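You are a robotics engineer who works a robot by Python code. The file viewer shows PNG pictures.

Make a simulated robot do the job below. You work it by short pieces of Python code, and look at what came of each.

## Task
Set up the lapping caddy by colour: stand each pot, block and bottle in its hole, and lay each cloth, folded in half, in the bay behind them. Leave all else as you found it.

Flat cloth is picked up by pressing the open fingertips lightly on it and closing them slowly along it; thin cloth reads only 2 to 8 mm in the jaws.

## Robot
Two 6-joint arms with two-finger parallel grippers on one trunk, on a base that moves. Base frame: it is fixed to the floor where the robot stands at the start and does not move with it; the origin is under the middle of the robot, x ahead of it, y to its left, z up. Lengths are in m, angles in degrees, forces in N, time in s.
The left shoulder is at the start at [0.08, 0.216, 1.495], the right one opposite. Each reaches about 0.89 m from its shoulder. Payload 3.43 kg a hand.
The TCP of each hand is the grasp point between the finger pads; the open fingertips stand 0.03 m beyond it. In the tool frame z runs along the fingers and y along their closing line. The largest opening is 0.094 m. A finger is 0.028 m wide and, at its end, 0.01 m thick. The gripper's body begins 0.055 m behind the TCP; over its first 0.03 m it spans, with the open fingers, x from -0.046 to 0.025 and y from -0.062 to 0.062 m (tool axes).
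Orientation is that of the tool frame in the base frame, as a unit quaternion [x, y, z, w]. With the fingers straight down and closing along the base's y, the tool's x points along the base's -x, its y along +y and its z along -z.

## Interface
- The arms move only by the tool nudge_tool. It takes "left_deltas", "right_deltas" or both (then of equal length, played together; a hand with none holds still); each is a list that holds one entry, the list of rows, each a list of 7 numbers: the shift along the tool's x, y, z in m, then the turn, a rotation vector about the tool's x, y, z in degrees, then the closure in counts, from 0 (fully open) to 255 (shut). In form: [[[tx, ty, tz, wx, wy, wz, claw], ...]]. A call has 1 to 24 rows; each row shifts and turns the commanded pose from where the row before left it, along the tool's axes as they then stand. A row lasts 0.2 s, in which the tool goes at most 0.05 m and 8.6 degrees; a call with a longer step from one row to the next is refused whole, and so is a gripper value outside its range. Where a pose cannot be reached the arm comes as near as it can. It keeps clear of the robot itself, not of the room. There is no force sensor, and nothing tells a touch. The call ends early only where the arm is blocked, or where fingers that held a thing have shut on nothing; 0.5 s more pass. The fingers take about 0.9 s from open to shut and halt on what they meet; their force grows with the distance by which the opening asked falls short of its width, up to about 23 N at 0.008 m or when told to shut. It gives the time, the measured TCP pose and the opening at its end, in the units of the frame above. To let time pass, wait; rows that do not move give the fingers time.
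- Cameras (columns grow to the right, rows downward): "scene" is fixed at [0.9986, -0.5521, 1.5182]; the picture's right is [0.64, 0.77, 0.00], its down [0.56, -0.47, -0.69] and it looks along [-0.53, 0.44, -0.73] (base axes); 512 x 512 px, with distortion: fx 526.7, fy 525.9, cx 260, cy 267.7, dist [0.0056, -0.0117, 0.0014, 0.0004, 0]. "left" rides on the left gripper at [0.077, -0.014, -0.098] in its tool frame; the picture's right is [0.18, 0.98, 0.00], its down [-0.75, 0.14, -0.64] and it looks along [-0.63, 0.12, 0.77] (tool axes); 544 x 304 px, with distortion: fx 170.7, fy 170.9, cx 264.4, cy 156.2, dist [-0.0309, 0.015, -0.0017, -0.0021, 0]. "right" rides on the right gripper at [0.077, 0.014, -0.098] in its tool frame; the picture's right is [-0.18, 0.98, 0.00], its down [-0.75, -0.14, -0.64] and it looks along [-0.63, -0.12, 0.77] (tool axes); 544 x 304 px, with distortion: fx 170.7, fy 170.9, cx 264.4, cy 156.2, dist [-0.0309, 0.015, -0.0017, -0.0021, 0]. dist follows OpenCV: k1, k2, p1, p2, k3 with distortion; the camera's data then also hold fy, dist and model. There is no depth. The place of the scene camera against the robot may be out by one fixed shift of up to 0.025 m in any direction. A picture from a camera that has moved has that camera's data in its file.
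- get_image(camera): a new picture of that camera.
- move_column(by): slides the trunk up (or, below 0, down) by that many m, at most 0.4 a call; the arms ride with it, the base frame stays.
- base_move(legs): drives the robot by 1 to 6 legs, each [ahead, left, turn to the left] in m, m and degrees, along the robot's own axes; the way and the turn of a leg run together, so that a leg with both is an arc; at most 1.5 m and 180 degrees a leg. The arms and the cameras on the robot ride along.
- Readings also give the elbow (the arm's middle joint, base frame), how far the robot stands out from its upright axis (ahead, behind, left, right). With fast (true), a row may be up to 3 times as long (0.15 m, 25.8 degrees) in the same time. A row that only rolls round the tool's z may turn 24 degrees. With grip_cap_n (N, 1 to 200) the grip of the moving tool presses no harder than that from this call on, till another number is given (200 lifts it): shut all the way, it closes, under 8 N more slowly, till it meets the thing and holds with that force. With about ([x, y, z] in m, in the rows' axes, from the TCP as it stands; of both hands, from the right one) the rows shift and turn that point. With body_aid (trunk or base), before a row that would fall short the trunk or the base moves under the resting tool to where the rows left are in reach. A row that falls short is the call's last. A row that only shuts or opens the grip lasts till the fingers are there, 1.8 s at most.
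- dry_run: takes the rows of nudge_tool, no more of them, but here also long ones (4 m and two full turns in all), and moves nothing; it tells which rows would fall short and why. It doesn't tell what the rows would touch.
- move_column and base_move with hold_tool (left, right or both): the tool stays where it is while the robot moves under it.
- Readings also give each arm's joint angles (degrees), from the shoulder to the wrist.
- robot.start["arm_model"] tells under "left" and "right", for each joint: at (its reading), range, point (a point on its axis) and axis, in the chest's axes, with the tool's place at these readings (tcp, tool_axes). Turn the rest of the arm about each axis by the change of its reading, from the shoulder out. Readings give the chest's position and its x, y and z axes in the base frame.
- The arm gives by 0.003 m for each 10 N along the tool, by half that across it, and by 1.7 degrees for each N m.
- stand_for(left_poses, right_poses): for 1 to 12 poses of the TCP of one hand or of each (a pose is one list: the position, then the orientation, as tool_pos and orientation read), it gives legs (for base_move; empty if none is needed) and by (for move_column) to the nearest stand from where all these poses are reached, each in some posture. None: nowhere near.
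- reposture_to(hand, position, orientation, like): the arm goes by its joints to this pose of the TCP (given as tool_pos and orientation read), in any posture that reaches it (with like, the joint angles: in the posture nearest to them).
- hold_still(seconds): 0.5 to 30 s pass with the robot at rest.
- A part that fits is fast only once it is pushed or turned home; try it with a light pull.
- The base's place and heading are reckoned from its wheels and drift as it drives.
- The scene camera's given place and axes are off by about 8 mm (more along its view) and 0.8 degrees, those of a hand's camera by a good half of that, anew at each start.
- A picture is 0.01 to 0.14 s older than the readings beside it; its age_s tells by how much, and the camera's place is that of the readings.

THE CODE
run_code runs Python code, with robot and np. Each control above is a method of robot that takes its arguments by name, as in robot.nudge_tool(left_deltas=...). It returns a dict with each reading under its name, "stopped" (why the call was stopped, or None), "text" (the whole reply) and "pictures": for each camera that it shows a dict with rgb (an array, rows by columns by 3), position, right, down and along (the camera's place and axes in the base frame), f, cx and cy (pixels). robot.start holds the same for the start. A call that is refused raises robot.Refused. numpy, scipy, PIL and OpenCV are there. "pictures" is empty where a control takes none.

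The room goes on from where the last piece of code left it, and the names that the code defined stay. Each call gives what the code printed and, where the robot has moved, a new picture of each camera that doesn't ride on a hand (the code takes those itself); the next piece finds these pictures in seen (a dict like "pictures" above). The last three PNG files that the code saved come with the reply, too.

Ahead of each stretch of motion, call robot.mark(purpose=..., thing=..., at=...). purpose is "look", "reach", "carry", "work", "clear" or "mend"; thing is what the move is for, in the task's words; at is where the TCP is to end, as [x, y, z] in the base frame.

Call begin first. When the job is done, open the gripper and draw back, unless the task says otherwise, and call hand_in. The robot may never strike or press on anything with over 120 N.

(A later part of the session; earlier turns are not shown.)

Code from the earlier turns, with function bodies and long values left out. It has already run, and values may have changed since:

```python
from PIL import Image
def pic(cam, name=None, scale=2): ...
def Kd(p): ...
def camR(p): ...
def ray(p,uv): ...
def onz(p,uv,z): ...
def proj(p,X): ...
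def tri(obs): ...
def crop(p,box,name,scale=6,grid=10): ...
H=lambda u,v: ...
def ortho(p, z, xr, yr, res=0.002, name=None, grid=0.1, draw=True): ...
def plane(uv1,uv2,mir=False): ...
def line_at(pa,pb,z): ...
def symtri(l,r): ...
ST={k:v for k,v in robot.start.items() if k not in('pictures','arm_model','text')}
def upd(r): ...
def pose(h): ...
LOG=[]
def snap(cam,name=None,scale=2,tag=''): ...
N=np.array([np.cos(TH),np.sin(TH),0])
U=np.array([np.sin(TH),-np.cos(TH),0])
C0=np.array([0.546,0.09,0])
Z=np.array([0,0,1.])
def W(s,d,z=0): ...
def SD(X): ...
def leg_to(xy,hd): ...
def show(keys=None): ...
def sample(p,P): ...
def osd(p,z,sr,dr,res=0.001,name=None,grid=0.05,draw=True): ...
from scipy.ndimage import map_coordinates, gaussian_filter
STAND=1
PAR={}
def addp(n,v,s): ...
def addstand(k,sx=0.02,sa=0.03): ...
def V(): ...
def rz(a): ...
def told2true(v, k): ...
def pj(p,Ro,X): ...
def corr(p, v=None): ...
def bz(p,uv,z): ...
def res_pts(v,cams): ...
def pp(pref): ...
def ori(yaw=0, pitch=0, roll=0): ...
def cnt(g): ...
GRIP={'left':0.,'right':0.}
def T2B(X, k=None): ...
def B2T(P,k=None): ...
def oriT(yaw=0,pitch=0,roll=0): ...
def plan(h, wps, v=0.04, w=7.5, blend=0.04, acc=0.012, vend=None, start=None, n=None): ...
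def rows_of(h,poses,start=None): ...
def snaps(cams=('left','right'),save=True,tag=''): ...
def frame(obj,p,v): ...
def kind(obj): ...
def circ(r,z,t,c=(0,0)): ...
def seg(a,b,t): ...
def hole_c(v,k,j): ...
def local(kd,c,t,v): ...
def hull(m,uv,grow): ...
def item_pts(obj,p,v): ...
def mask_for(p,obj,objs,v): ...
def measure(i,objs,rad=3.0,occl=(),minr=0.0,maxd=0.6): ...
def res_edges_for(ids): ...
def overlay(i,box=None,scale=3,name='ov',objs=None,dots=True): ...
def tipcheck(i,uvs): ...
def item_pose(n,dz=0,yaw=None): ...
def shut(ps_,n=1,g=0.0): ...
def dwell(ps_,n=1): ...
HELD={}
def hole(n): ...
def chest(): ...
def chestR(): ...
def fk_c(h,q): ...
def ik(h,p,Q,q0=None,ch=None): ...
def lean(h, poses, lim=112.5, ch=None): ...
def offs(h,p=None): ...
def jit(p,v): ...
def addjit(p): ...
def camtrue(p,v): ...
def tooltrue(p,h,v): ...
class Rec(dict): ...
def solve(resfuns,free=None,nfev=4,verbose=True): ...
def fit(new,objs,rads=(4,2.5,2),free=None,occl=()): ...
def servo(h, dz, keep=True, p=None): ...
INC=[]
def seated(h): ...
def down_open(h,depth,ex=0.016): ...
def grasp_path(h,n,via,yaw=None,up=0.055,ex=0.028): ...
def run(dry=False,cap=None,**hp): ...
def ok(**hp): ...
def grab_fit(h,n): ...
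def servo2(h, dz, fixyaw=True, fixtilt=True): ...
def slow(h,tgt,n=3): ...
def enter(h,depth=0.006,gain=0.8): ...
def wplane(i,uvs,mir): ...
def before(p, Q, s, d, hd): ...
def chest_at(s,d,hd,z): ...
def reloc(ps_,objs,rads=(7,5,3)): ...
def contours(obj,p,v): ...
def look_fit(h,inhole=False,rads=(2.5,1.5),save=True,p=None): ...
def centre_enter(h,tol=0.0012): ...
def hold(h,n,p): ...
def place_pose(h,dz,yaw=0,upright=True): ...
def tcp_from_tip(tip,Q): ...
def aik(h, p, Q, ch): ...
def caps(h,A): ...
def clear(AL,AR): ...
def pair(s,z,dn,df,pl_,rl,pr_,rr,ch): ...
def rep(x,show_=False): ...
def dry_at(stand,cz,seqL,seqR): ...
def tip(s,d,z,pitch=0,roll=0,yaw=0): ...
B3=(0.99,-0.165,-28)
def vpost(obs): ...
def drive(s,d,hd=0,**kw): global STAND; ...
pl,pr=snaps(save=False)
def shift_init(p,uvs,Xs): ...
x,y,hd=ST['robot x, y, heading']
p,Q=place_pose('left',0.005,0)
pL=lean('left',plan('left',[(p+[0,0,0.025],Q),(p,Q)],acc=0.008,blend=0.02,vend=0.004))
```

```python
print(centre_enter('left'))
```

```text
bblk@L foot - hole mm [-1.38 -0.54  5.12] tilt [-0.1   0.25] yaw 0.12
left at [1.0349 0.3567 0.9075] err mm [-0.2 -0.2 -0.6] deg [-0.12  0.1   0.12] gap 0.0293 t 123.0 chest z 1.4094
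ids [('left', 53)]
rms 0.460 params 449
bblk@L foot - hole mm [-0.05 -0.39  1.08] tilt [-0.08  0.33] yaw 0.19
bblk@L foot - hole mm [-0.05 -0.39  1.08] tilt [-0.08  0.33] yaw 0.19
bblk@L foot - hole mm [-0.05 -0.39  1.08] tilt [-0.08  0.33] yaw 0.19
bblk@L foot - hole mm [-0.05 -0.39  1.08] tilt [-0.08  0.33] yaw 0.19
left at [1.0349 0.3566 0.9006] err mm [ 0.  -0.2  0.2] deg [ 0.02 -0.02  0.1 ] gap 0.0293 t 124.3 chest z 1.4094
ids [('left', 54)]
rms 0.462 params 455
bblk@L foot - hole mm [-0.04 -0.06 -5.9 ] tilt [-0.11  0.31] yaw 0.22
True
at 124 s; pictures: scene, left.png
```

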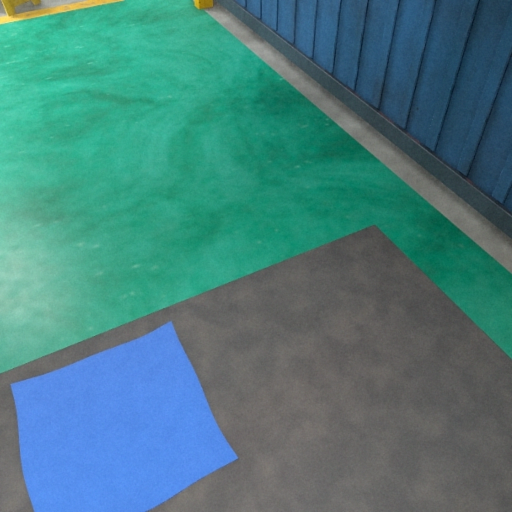

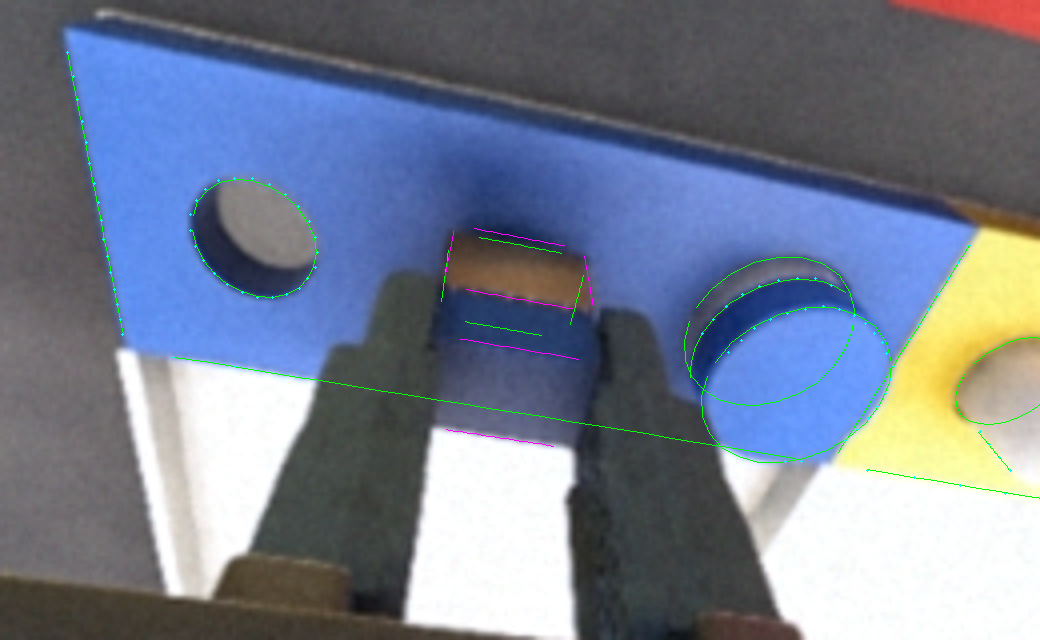

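```python
run(left=down_open('left',0.0103)); seated('left')
pl,=snaps(('left',),False); crop(pl,(160,50,370,200),'c1',4)
p0,Q0=pose('left'); pL=lean('left',plan('left',[(p0+[0,0,0.055],Q0),(T2B([0.91,0.255,0.94]),oriT(0),0.06)],blend=0.025))
p,Q=place_pose('right',0.005,yaw=5)
pR=lean('right',plan('right',[(np.r_[p[:2],0.96],Q),(p,Q)],blend=0.035,v=0.04,vend=0.005))
ch=chestR(); print([round(float(clear(aik('left',*pL[min(i,len(pL)-1)][:2],ch),aik('right',*pR[i][:2],ch))),3) for i in range(len(pR))])
if ok(left=pL,right=pR):
    robot.mark(purpose='carry',thing='blue bottle',at=place_pose('right',-0.016,5)[0].tolist())
    run(left=pL,right=pR); look_fit('right',rads=(4,2.5,1.5)); pl,=snaps(('left',))
```

```text
left at [1.035  0.3566 0.8904] err mm [0.1 0.  0.1] deg [-0.1   0.09  0.08] gap 0.0464 t 125.9 chest z 1.4094
ids [('left', 55)]
lean [0.  0.  1.3 2.4 2.7 2.4 2.  1.7]
[0.295, 0.267, 0.239, 0.224, 0.215, 0.205, 0.189, 0.166, 0.134, 0.105, 0.084, 0.079, 0.08, 0.081]
14 rows: every row is in reach
left at [0.9095 0.2554 0.94  ] err mm [-0.5  0.5  0. ] deg [-0.06 -0.31  0.03] gap 0.0605 t 129.7 chest z 1.4093
right at [1.095  0.3543 0.9122] err mm [ 1.3 -1.8  0.1] deg [-0.11  0.11 -0.11] gap 0.025 t 129.7 chest z 1.4093
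ids [('right', 56)]
rms 0.463 params 465
bbot@R foot - hole mm [ 1.89 -2.32  4.83] tilt [0.15 0.17] yaw 4.93
ids [('left', 57)]
at 130 s; pictures: scene, c1.png, right.png, left.png
```

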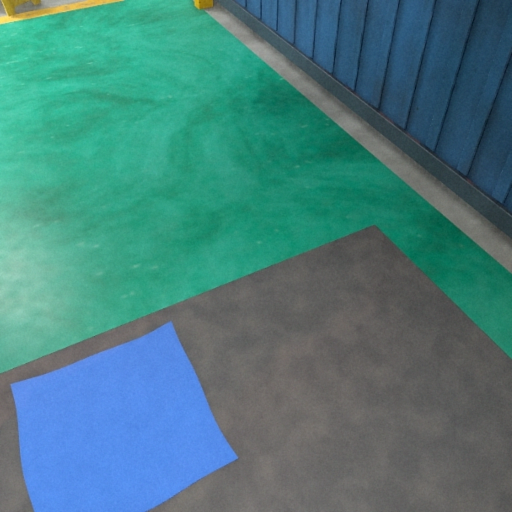

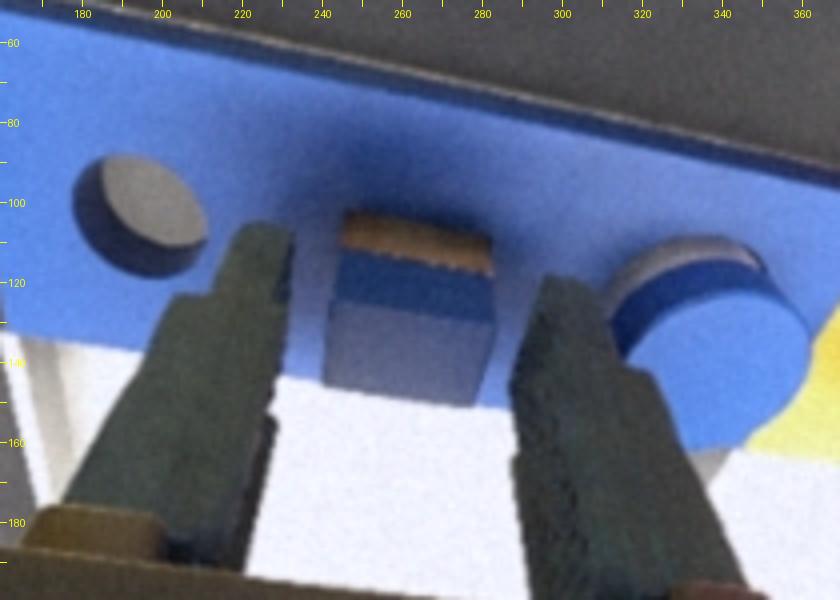

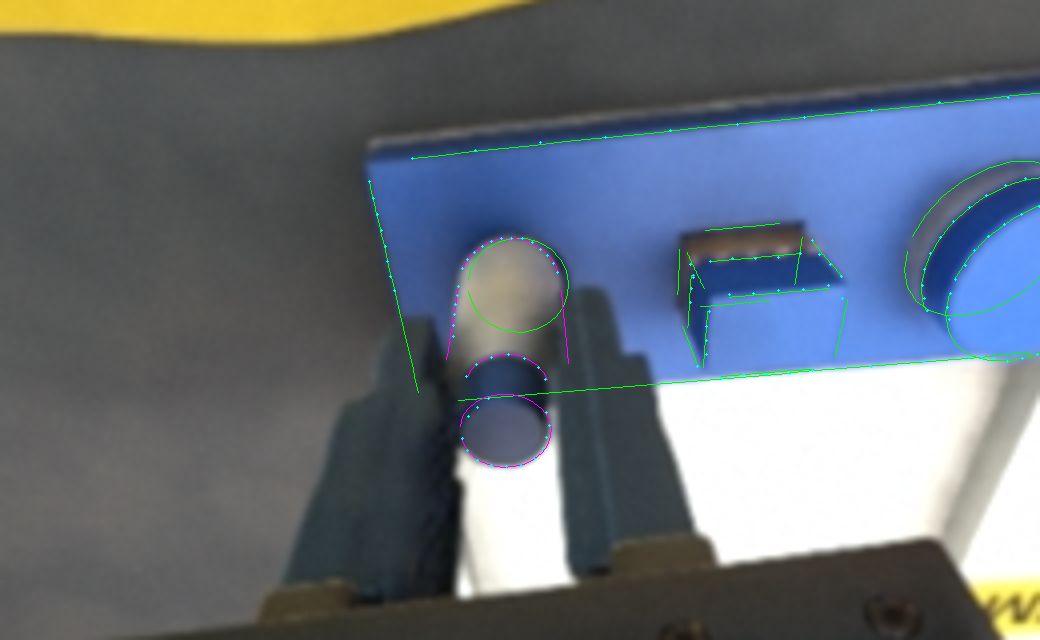

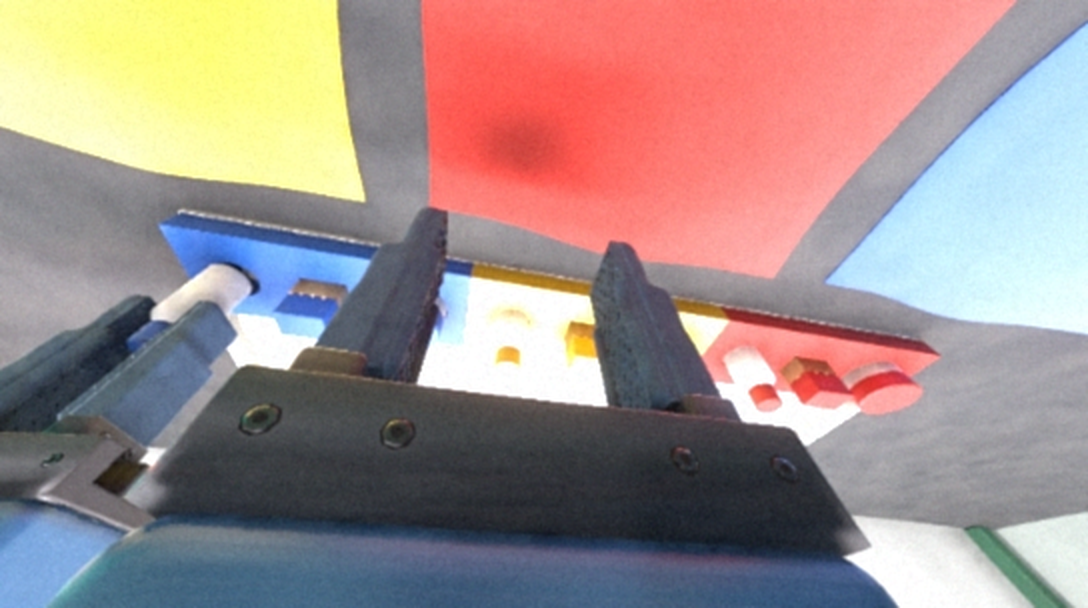

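```python
print(centre_enter('right'))
```

```text
bbot@R foot - hole mm [ 1.89 -2.32  4.83] tilt [0.15 0.17] yaw 4.93
right at [1.0931 0.3564 0.9089] err mm [-0.2  0.1  0. ] deg [0. 0. 0.] gap 0.025 t 130.6 chest z 1.4094
ids [('right', 58)]
rms 0.464 params 471
bbot@R foot - hole mm [-0.16  0.49  1.53] tilt [0.2  0.23] yaw 4.96
bbot@R foot - hole mm [-0.16  0.49  1.53] tilt [0.2  0.23] yaw 4.96
bbot@R foot - hole mm [-0.16  0.49  1.53] tilt [0.2  0.23] yaw 4.96
bbot@R foot - hole mm [-0.16  0.49  1.53] tilt [0.2  0.23] yaw 4.96
right at [1.0942 0.3564 0.9011] err mm [ 0.9  0.5 -0.3] deg [0. 0. 0.] gap 0.025 t 131.8 chest z 1.4094
ids [('right', 59)]
rms 0.464 params 477
bbot@R foot - hole mm [ 0.91  0.33 -6.4 ] tilt [0.18 0.23] yaw 4.99
True
at 132 s; pictures: scene, right.png
```

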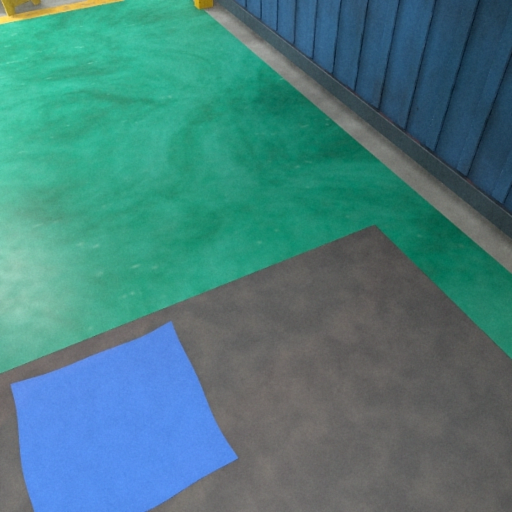

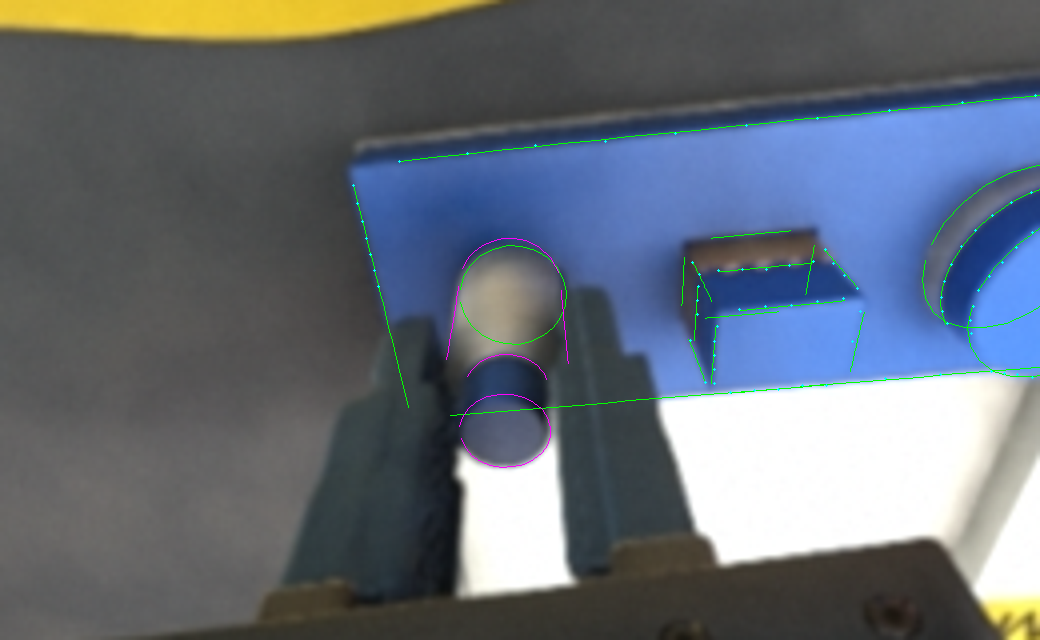

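```python
run(right=down_open('right',0.0098)); seated('right')
pr,=snaps(('right',),False); fit([pr['id'],57],INC+['cad'],rads=(2.5,1.5)); overlay(pr['id'],name='right',scale=2)
zt=PAR['zt'][0]; print('zt',zt)
for n in INC: print(n,((np.array([PAR[n+'.s'][0],PAR[n+'.d'][0]])-hole(n)[:2])*1000).round(1),round(PAR[n+'.z'][0]*1000,1))
print('yellow NL',bz(LOG[4],(18,1.5),zt+.002),'FL',bz(LOG[4],(144.5,152.3),zt+.002),bz(LOG[57],H(363,201),zt+.002),'FR',bz(LOG[23],H(97,150),zt+.002),bz(LOG[51],H(823,107),zt+.002))
osd(corr(LOG[4]),zt+0.002,(0.4,1.35),(0.0,0.4),0.0008,'o1')
```

```text
right at [1.094 0.356 0.892] err mm [-0.4 -0.3  0.7] deg [0. 0. 0.] gap 0.0419 t 133.1 chest z 1.4094
ids [('right', 60)]
rms 0.468 params 492
zt 0.8285788481380366
rbot_in [-0.2 -0.3] 4.3
ypot_in [-0.9  0.4] 4.3
rblk_in [-0.1 -0.1] 4.3
bpot_in [0.4 0.4] 4.5
rpot_in [ 3.8 -1.8] 6.6
yblk_in [ 0.  -0.2] 4.6
ybot_in [ 0.7 -0.6] 4.6
bblk_in [-0.   1.6] 3.2
bbot_in [0.2 0.2] 3.7
yellow NL [0.9986 0.0413 0.8306] FL [1.0065 0.2905 0.8306] [1.0088 0.2903 0.8306] FR [1.2548 0.2877 0.8306] [1.2605 0.2866 0.8306]
at 133 s; pictures: scene, right.png, o1.png
```

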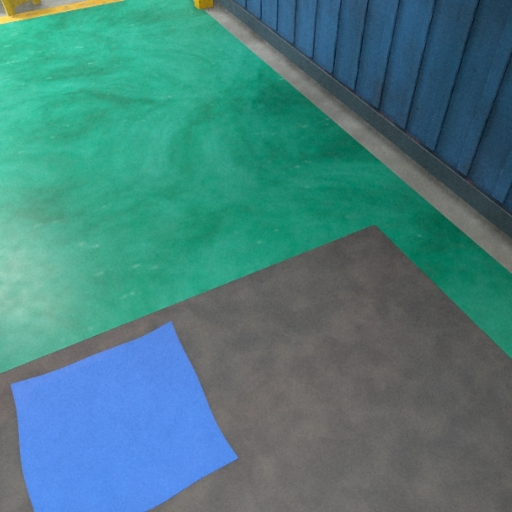

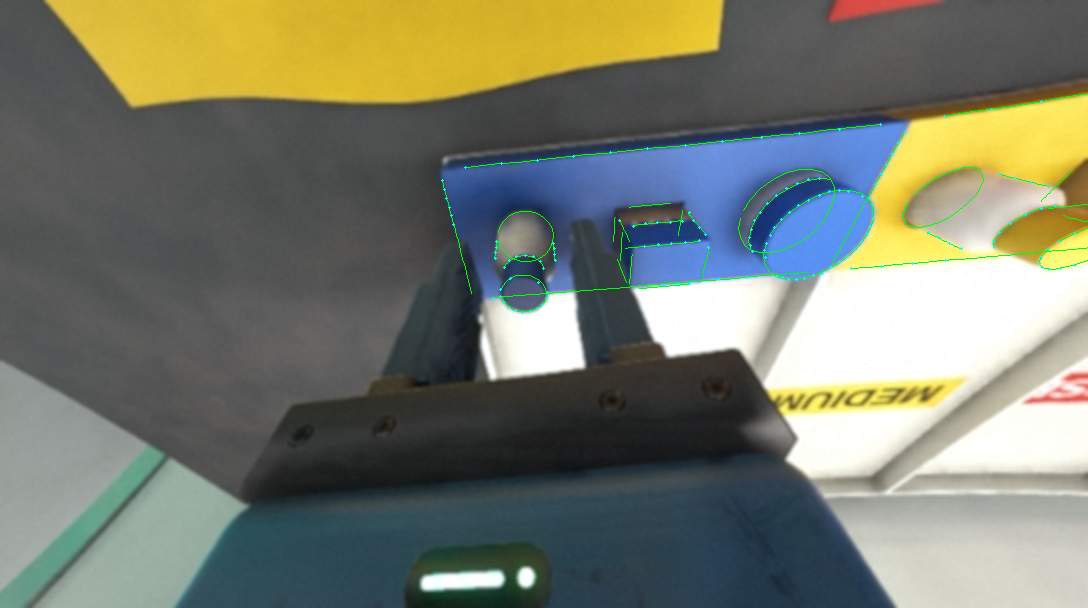

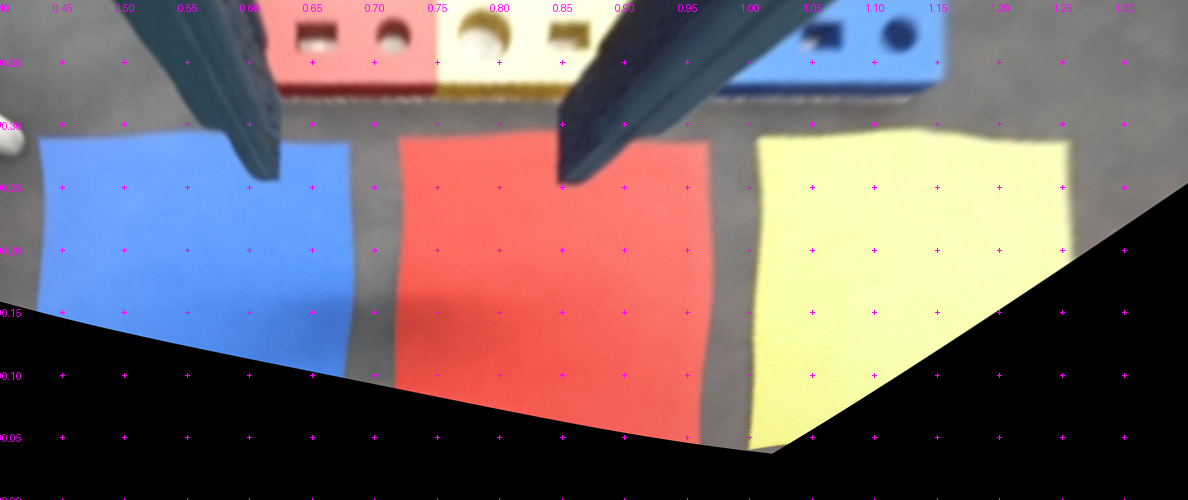

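```python
OPEN=0.056; DN,DF=0.078,0.256
CL={'b':(0.549,0.5565),'r':(0.837,0.8445),'y':(1.125,1.1325)}
def pinch_pose(c,h,dz): 
    return tip(CL[c][0 if h=='right' else 1],DN if h=='right' else DF,zt+dz,0,0,-2)
def clr(pL,pR,ch=None):
    ch=ch or chestR(); n=max(len(pL),len(pR))
    return [round(float(clear(aik('left',*pL[min(i,len(pL)-1)][:2],ch),aik('right',*pR[min(i,len(pR)-1)][:2],ch))),3) for i in range(n)]
def wait(h,n): return [(*pose(h),GRIP[h])]*n
p0,Q0=pose('right'); p,Q=pinch_pose('y','right',0.008)
pR=lean('right',plan('right',[(p0+[0,0,0.055],Q0),(p+[0,0,0.05],Q,OPEN),(p,Q,OPEN)],blend=0.025,vend=0.005))
p,Q=pinch_pose('y','left',0.008)
pL=wait('left',6)+lean('left',plan('left',[(p+[0,0,0.045],Q,OPEN),(p,Q,OPEN)],blend=0.04,vend=0.005))
print(clr(pL,pR))
if ok(left=pL,right=pR):
    robot.mark(purpose='reach',thing='yellow cloth',at=pinch_pose('y','right',0)[0].tolist())
    run(left=pL,right=pR); show(); pl,pr=snaps()
    osd(corr(pr),zt+0.002,(0.9,1.35),(0.0,0.4),0.0006,'o1')
```

```text
[0.084, 0.08, 0.071, 0.055, 0.05, 0.056, 0.063, 0.07, 0.056, 0.056, 0.05, 0.036, 0.035, 0.035, 0.034, 0.034]
16 rows: every row is in reach
left at [1.1327 0.2558 0.8662] err mm [ 0.2 -0.2 -0.4] deg [-0.01  0.11 -0.1 ] gap 0.0574 t 136.6 chest z 1.4094
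right at [1.1258 0.078  0.8661] err mm [ 0.8 -0.  -0.5] deg [ 0.24 -0.1   0.01] gap 0.056 t 136.6 chest z 1.4094
left sdz [1.1371 0.2577 0.8662] gap 0.0574 q [-20.9, 4.1, 0.0, 96.2, -0.1, -100.4, 47.7] elb [0.8919 0.0531 1.051 ]
right sdz [1.1289 0.08   0.8661] gap 0.056 q [-47.5, -10.0, 0.0, 111.2, -0.2, -101.0, 20.6] elb [ 1.2277 -0.2239  1.046 ]
t 136.6 base [ 0.9918 -0.1601] -40.1 chest [0.2007, -0.8548, 1.4094] out [0.49, 0.4, 0.37, 0.34] stopped None
ids [('left', 61), ('right', 62)]
at 137 s; pictures: scene, left.png, right.png, o1.png
```

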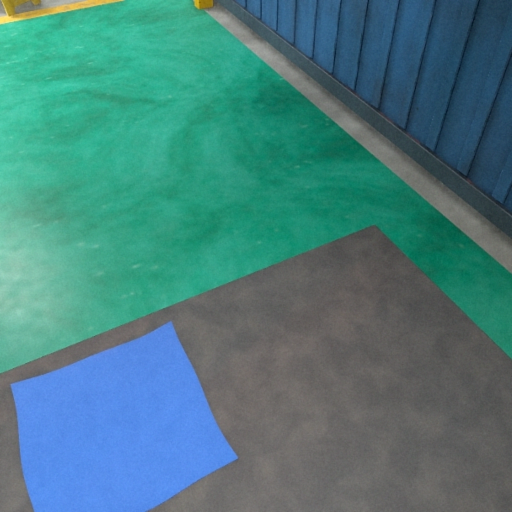

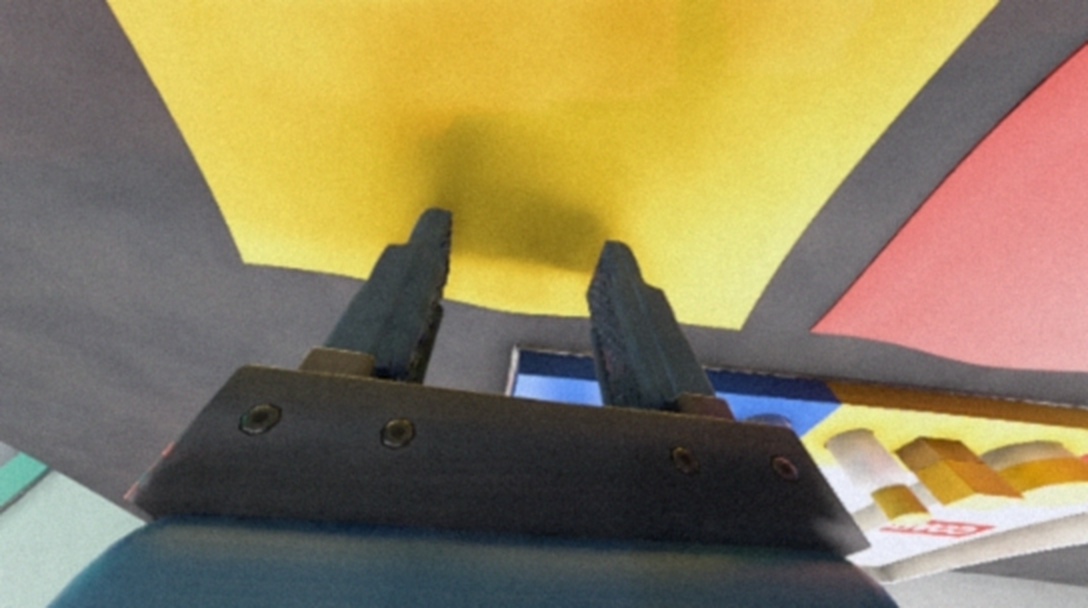

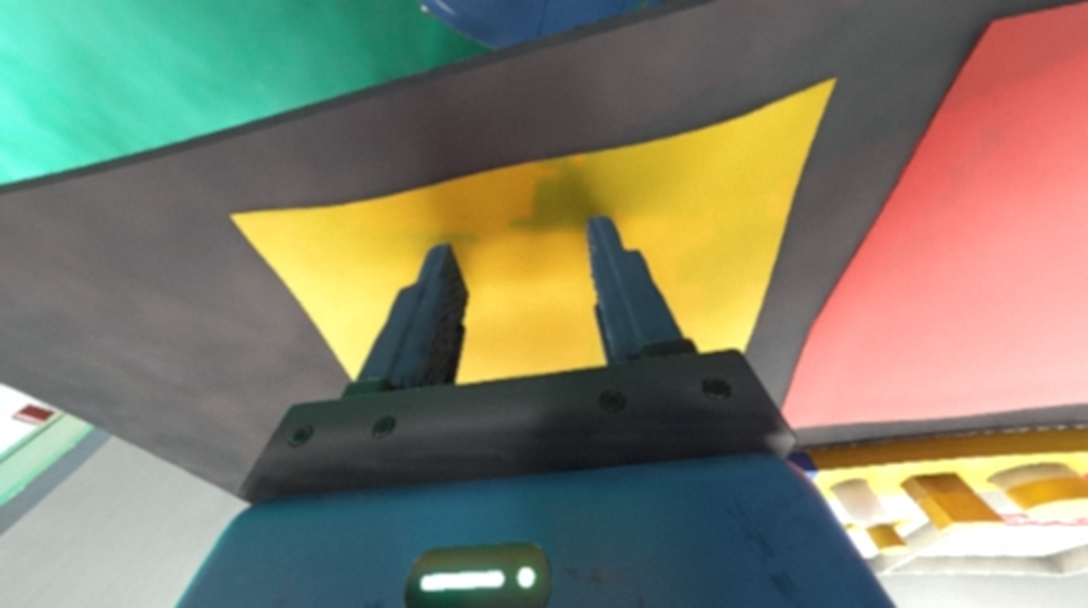

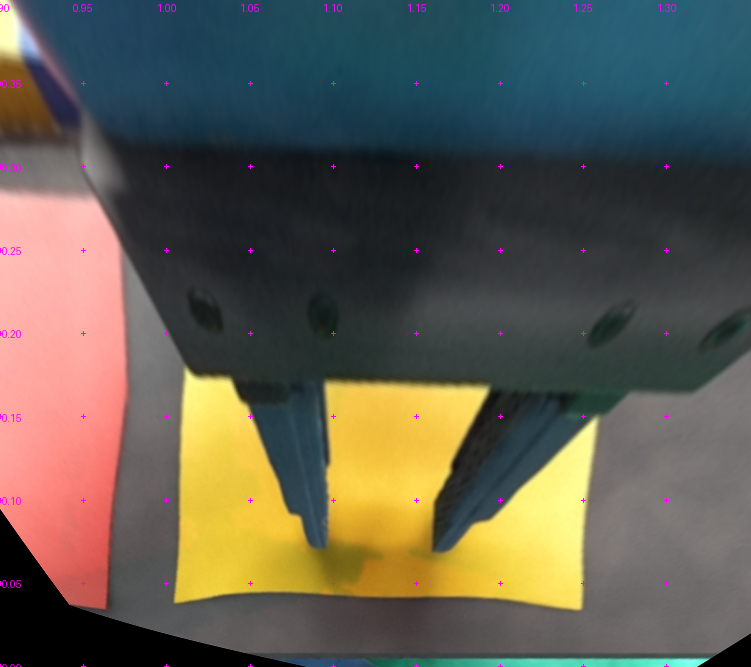

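```python
def cmask(img,c):
    f=img.astype(float); r,g,b=f[...,0],f[...,1],f[...,2]
    return {'y':(np.minimum(r,g*1.15)-b),'r':(r-np.maximum(g,b)),'b':(b-r)}[c]
def mid_s(p,c,d,s0,z=None):
    z=zt+0.001 if z is None else z; ss=np.arange(s0-0.145,s0+0.145,0.0005); ds=d+np.linspace(-0.012,0.012,7); DD,SS=np.meshgrid(ds,ss,indexing='ij')
    m=cmask(sample(corr(p),C0+SS[...,None]*U+DD[...,None]*N+z*Z),c).mean(0); g=np.gradient(gaussian_filter(m,2))
    a=ss[:90][np.argmax(g[:90])]; b=ss[-90:][np.argmin(g[-90:])]; print(p['cam'],'edges',round(a,4),round(b,4),'width',round(b-a,4),'mid',round((a+b)/2,4),'tcp',B2T(pose(p['cam'])[0])); return (a+b)/2
mR=mid_s(pr,'y',DN,1.128); mL=mid_s(pl,'y',DF,1.132); mid_s(LOG[2],'b',DN,0.55) if False else None
def press(h,ds,ztip,n=3):
    p,Q=pose(h); t=p+ds*U; t[2]=ztip+0.03
    return [(np.r_[t[:2],p[2]+(t[2]-p[2])*f],Q,GRIP[h]) for f in([0.3,0.7,1.0] if n==3 else np.linspace(1/n,1,n))]
robot.mark(purpose='work',thing='yellow cloth',at=pinch_pose('y','right',0)[0].tolist())
run(left=press('left',mL-B2T(pose('left')[0])[0],zt),right=press('right',mR-B2T(pose('right')[0])[0],zt),cap=200)
pl,pr=snaps(save=False); crop(pl,(160,50,370,200),'c1',4); crop(pr,(160,50,370,200),'c2',4)
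```

```text
right edges 1.0065 1.251 width 0.2445 mid 1.1287 tcp [1.1258 0.078  0.8661]
left edges 1.0145 1.258 width 0.2435 mid 1.1362 tcp [1.1327 0.2558 0.8662]
left at [1.1361 0.256  0.859 ] err mm [-0.1  0.1  0.4] deg [-0.01  0.09 -0.08] gap 0.0574 t 137.6 chest z 1.4094
right at [1.129  0.0783 0.858 ] err mm [ 0.2  0.3 -0.6] deg [ 0.19 -0.08  0.01] gap 0.056 t 137.6 chest z 1.4094
ids [('left', 63), ('right', 64)]
at 138 s; pictures: scene, c1.png, c2.png
```

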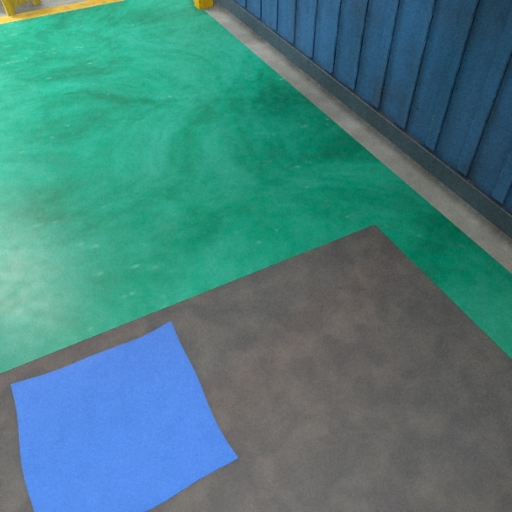

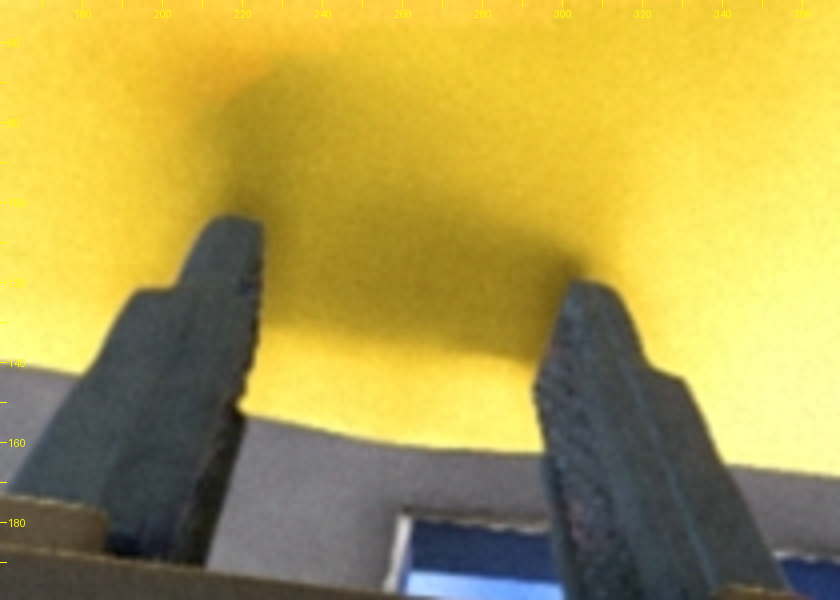

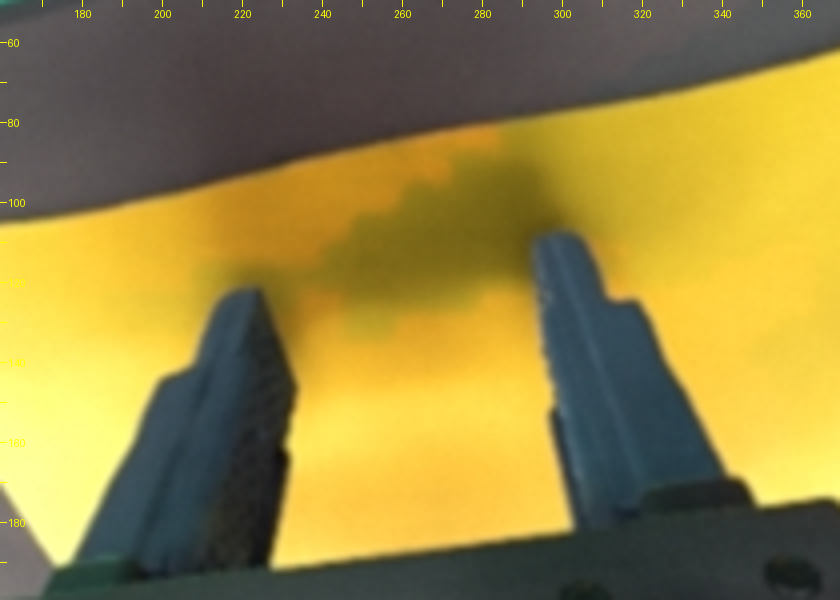

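```python
def step(h,dz,n=2):
    p,Q=pose(h); return [(p+[0,0,dz*(k+1)/n],Q,GRIP[h]) for k in range(n)]
run(left=step('left',-0.003),right=step('right',-0.0022))
pl,pr=snaps(save=False); crop(pl,(160,50,370,200),'c1',4); crop(pr,(160,50,370,200),'c2',4)
mid_s(pr,'y',DN,1.128); mid_s(pl,'y',DF,1.132)
```

```text
left at [1.1362 0.256  0.8564] err mm [0.1 0.  0.4] deg [ 0.   -0.04 -0.06] gap 0.0574 t 138.3 chest z 1.4094
right at [1.1291 0.0784 0.856 ] err mm [0.2 0.1 0.2] deg [ 0.15 -0.06  0.01] gap 0.056 t 138.3 chest z 1.4094
ids [('left', 65), ('right', 66)]
right edges 1.0065 1.251 width 0.2445 mid 1.1287 tcp [1.1291 0.0784 0.856 ]
left edges 1.0145 1.2575 width 0.243 mid 1.136 tcp [1.1362 0.256  0.8564]
at 138 s; pictures: scene, c1.png, c2.png
```

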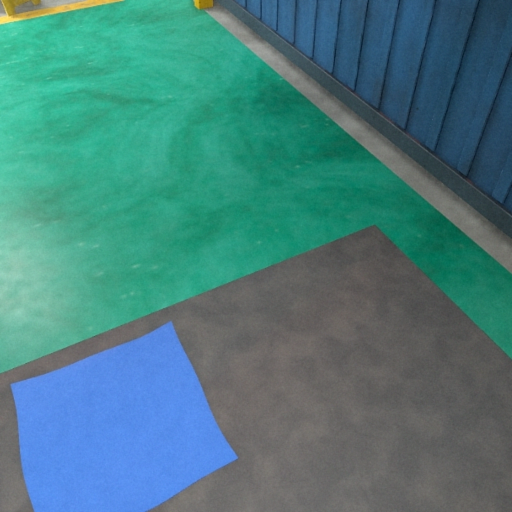

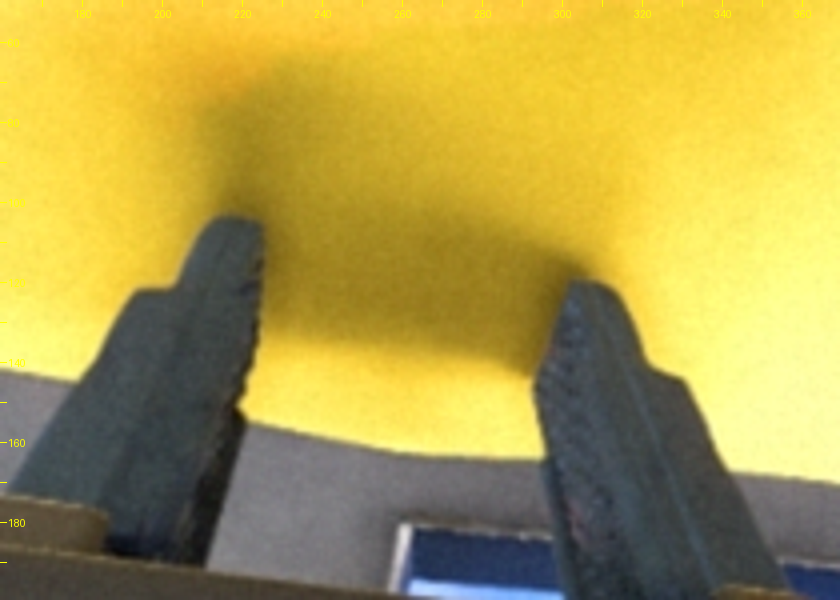

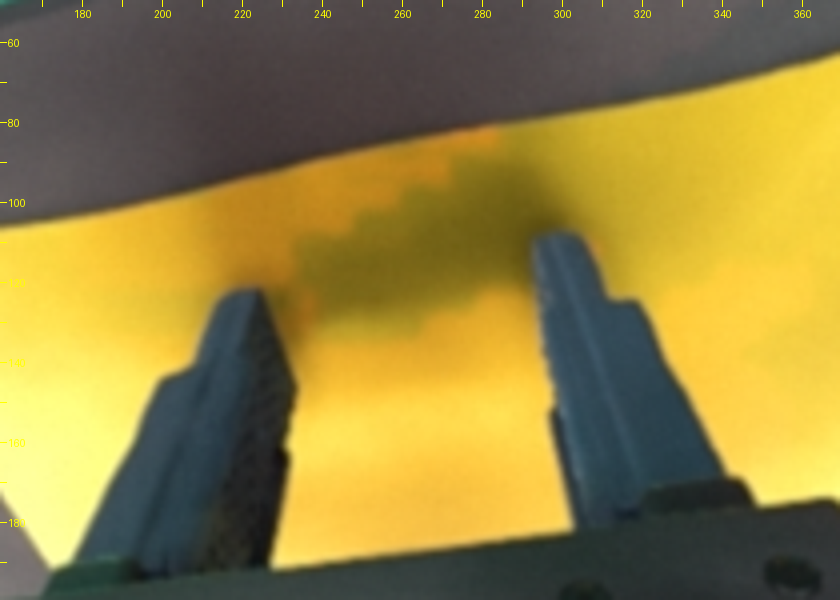

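```python
run(left=step('left',-0.0025),right=step('right',-0.0025))
pl,pr=snaps(save=False); crop(pl,(160,50,370,200),'c1',4); crop(pr,(160,50,370,200),'c2',4)
mid_s(pr,'y',DN,1.128); mid_s(pl,'y',DF,1.132)
```

```text
left at [1.136  0.2555 0.8538] err mm [-0.2 -0.4 -0.1] deg [ 0.   -0.03 -0.05] gap 0.0574 t 139.2 chest z 1.4094
right at [1.129  0.0782 0.8539] err mm [-0.2 -0.2  0.4] deg [ 0.12 -0.05  0.01] gap 0.056 t 139.2 chest z 1.4094
ids [('left', 67), ('right', 68)]
right edges 1.0065 1.251 width 0.2445 mid 1.1287 tcp [1.129  0.0782 0.8539]
left edges 1.0145 1.2575 width 0.243 mid 1.136 tcp [1.136  0.2555 0.8538]
at 139 s; pictures: scene, c1.png, c2.png
```

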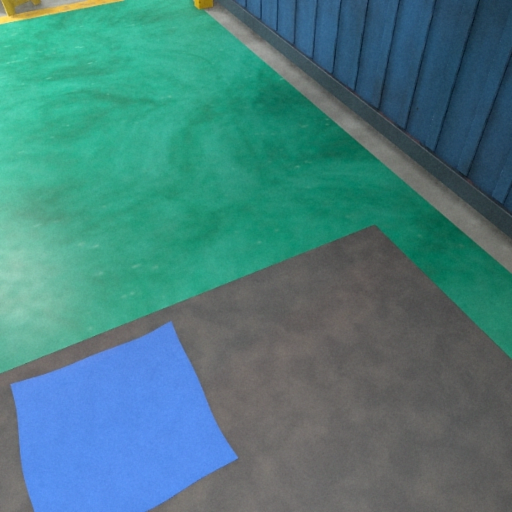

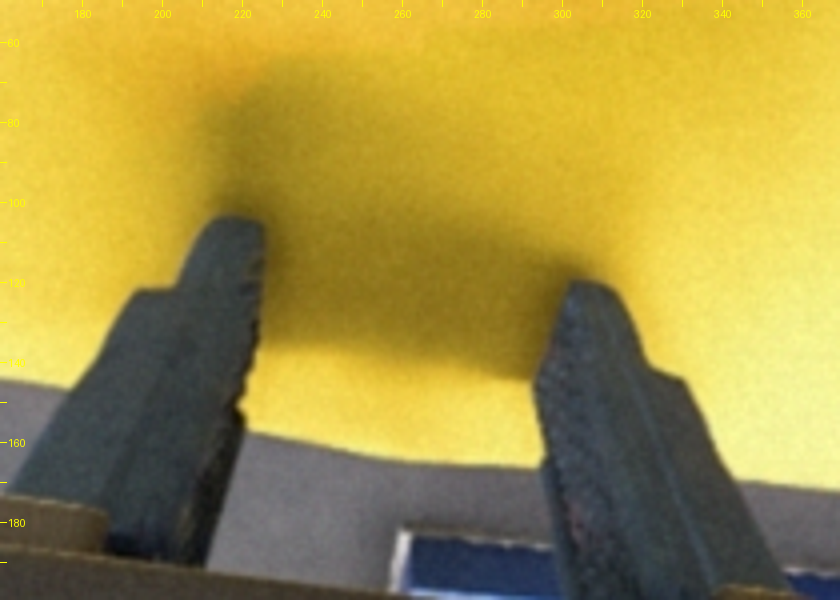

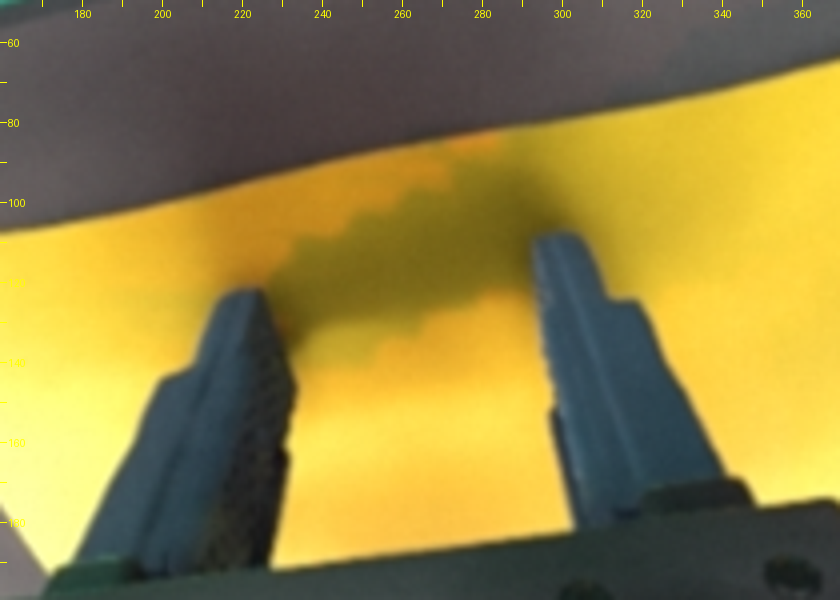

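```python
im=Image.new('RGB',(1600,800))
for k,(i,b) in enumerate(((3,(180,90,220,130)),(3,(305,110,345,150)),(22,(230,95,270,135)),(22,(265,100,305,140)),(4,(180,115,220,155)),(4,(305,95,345,135)),(13,(222,105,262,145)),(13,(260,100,300,140)))):
    crop(LOG[i],b,'tmp',10,5); im.paste(Image.open('tmp.png'),((k%4)*400,(k//4)*400))
im.save('c1.png')
for h in('left','right'):
    p=[x for x in LOG if x['cam']==h][-1]; v=V(); R,o=tooltrue(p,h,v); Rc,oc=camtrue(p,v); print(h,'cam in tool',R.T@(oc-o),'cam over table',oc[2]-zt)
```

```text
left cam in tool [ 0.0701 -0.0122 -0.0958] cam over table 0.12108829726469295
right cam in tool [ 0.0765  0.0166 -0.1067] cam over table 0.13174799032625317
at 139 s; pictures: tmp.png, c1.png
```

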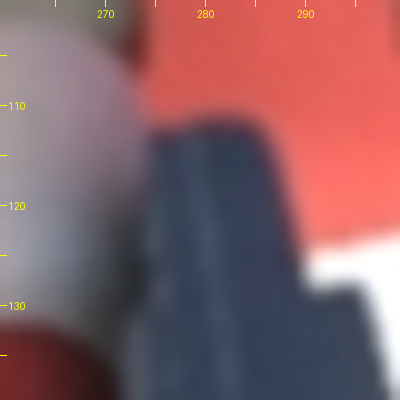

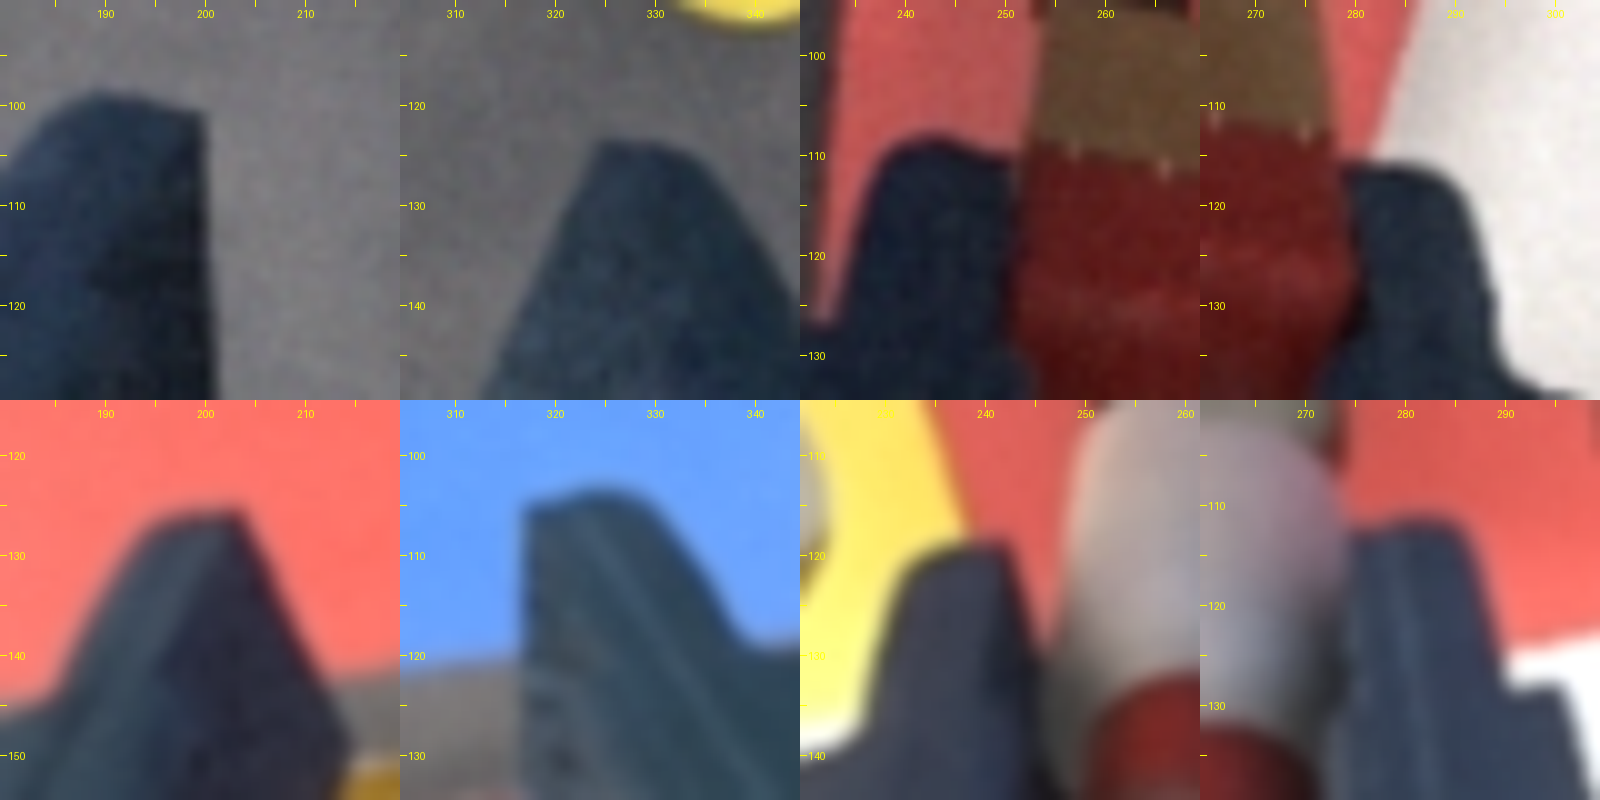

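```python
for h,obs in(('left',((3,[(200,100.8),(324,123.5)]),(22,[(251,110),(278.5,115.3)]))),('right',((4,[(203.3,125.3),(317,105)]),(13,[(242,118.5),(274.3,112.3)])))):
    w=[];gs=[]
    for i,uvs in obs:
        oc,rs,g=tipcheck(i,uvs); w.append([r[1]/r[2] for r in rs]); gs.append(g); xs=[r[0]/r[2] for r in rs]
    dw=(w[0][1]-w[0][0])-(w[1][1]-w[1][0]); dep=(gs[0]-gs[1])/dw
    print(h,'tip depth from camera',dep,'tool z',oc[2]+dep,'x',oc[0]+dep*np.mean(xs),'visual gaps',[(a[1]-a[0])*dep for a in w],gs)
```

```text
left tip depth from camera 0.1197333858588356 tool z 0.023965107813823106 x 0.013367283258019683 visual gaps [np.float64(0.09563028143401713), np.float64(0.02123028143401713)] [0.094, 0.0196]
right tip depth from camera 0.12981343520633712 tool z 0.023097837309013228 x 0.013620485356867745 visual gaps [np.float64(0.09643113794138135), np.float64(0.02743113794138134)] [0.094, 0.025]
at 139 s; pictures: none, as the robot has not moved
```

```python
run(left=step('left',-0.0025),right=step('right',-0.0025))
pl,pr=snaps(save=False); crop(pl,(160,50,370,200),'c1',4); crop(pr,(160,50,370,200),'c2',4)
mid_s(pr,'y',DN,1.128); mid_s(pl,'y',DF,1.132)
```

```text
left at [1.1361 0.2559 0.8517] err mm [0.1 0.3 0.4] deg [ 0.12 -0.02 -0.04] gap 0.0553 t 140.5 chest z 1.4094
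right at [1.129  0.0783 0.852 ] err mm [-0.   0.1  0.6] deg [ 0.1  -0.04  0.01] gap 0.056 t 140.5 chest z 1.4094
ids [('left', 69), ('right', 70)]
right edges 1.0065 1.251 width 0.2445 mid 1.1287 tcp [1.129  0.0783 0.852 ]
left edges 1.015 1.2575 width 0.2425 mid 1.1362 tcp [1.1361 0.2559 0.8517]
at 141 s; pictures: scene, c1.png, c2.png
```

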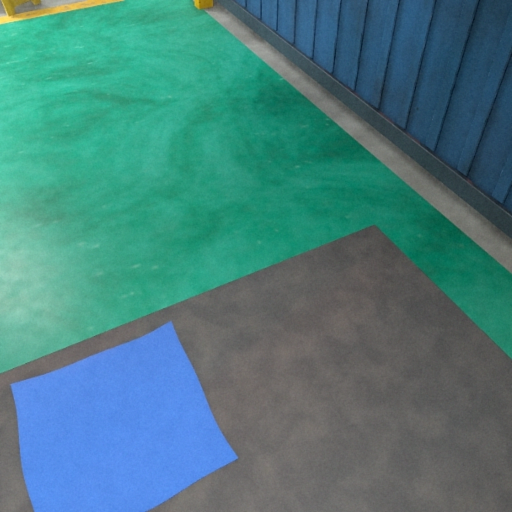

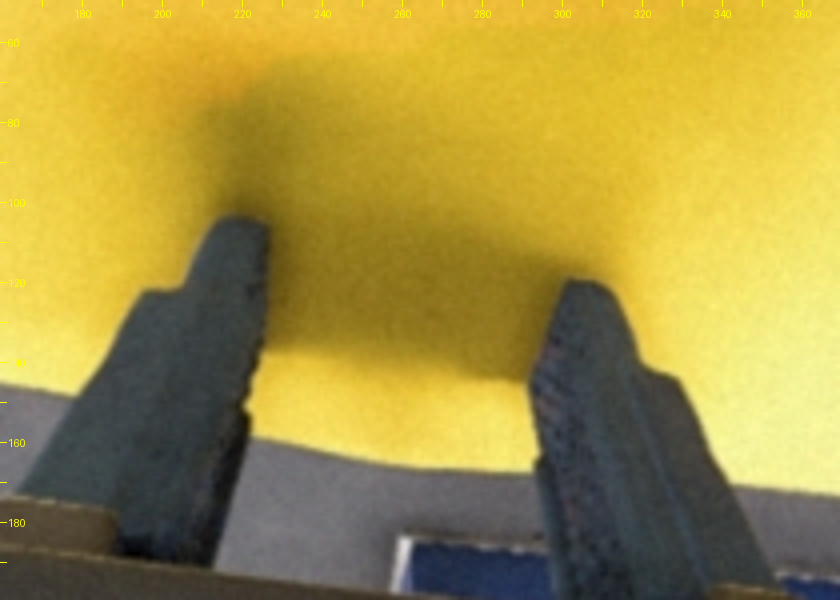

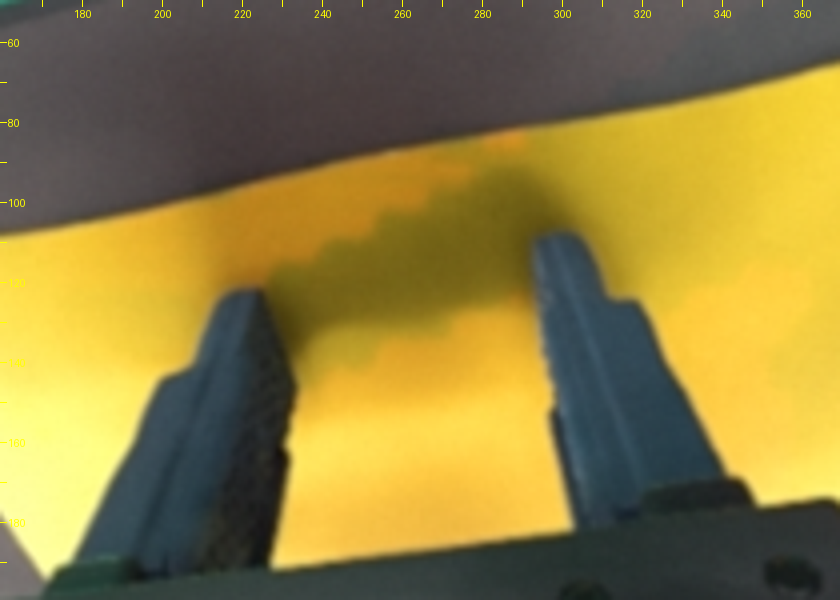

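```python
run(left=step('left',-0.002),right=step('right',-0.002))
pl,pr=snaps(save=False); crop(pl,(160,50,370,200),'c1',4); crop(pr,(160,50,370,200),'c2',4)
mid_s(pr,'y',DN,1.128); mid_s(pl,'y',DF,1.132)
```

```text
left at [1.1361 0.2558 0.8514] err mm [ 0.  -0.1  1.7] deg [ 0.09 -0.01 -0.03] gap 0.0551 t 141.1 chest z 1.4096
right at [1.129  0.0783 0.8514] err mm [0.  0.  1.4] deg [ 0.08 -0.03  0.  ] gap 0.056 t 141.1 chest z 1.4096
ids [('left', 71), ('right', 72)]
right edges 1.007 1.251 width 0.244 mid 1.129 tcp [1.129  0.0783 0.8514]
left edges 1.0145 1.2575 width 0.243 mid 1.136 tcp [1.1361 0.2558 0.8514]
at 141 s; pictures: scene, c1.png, c2.png
```

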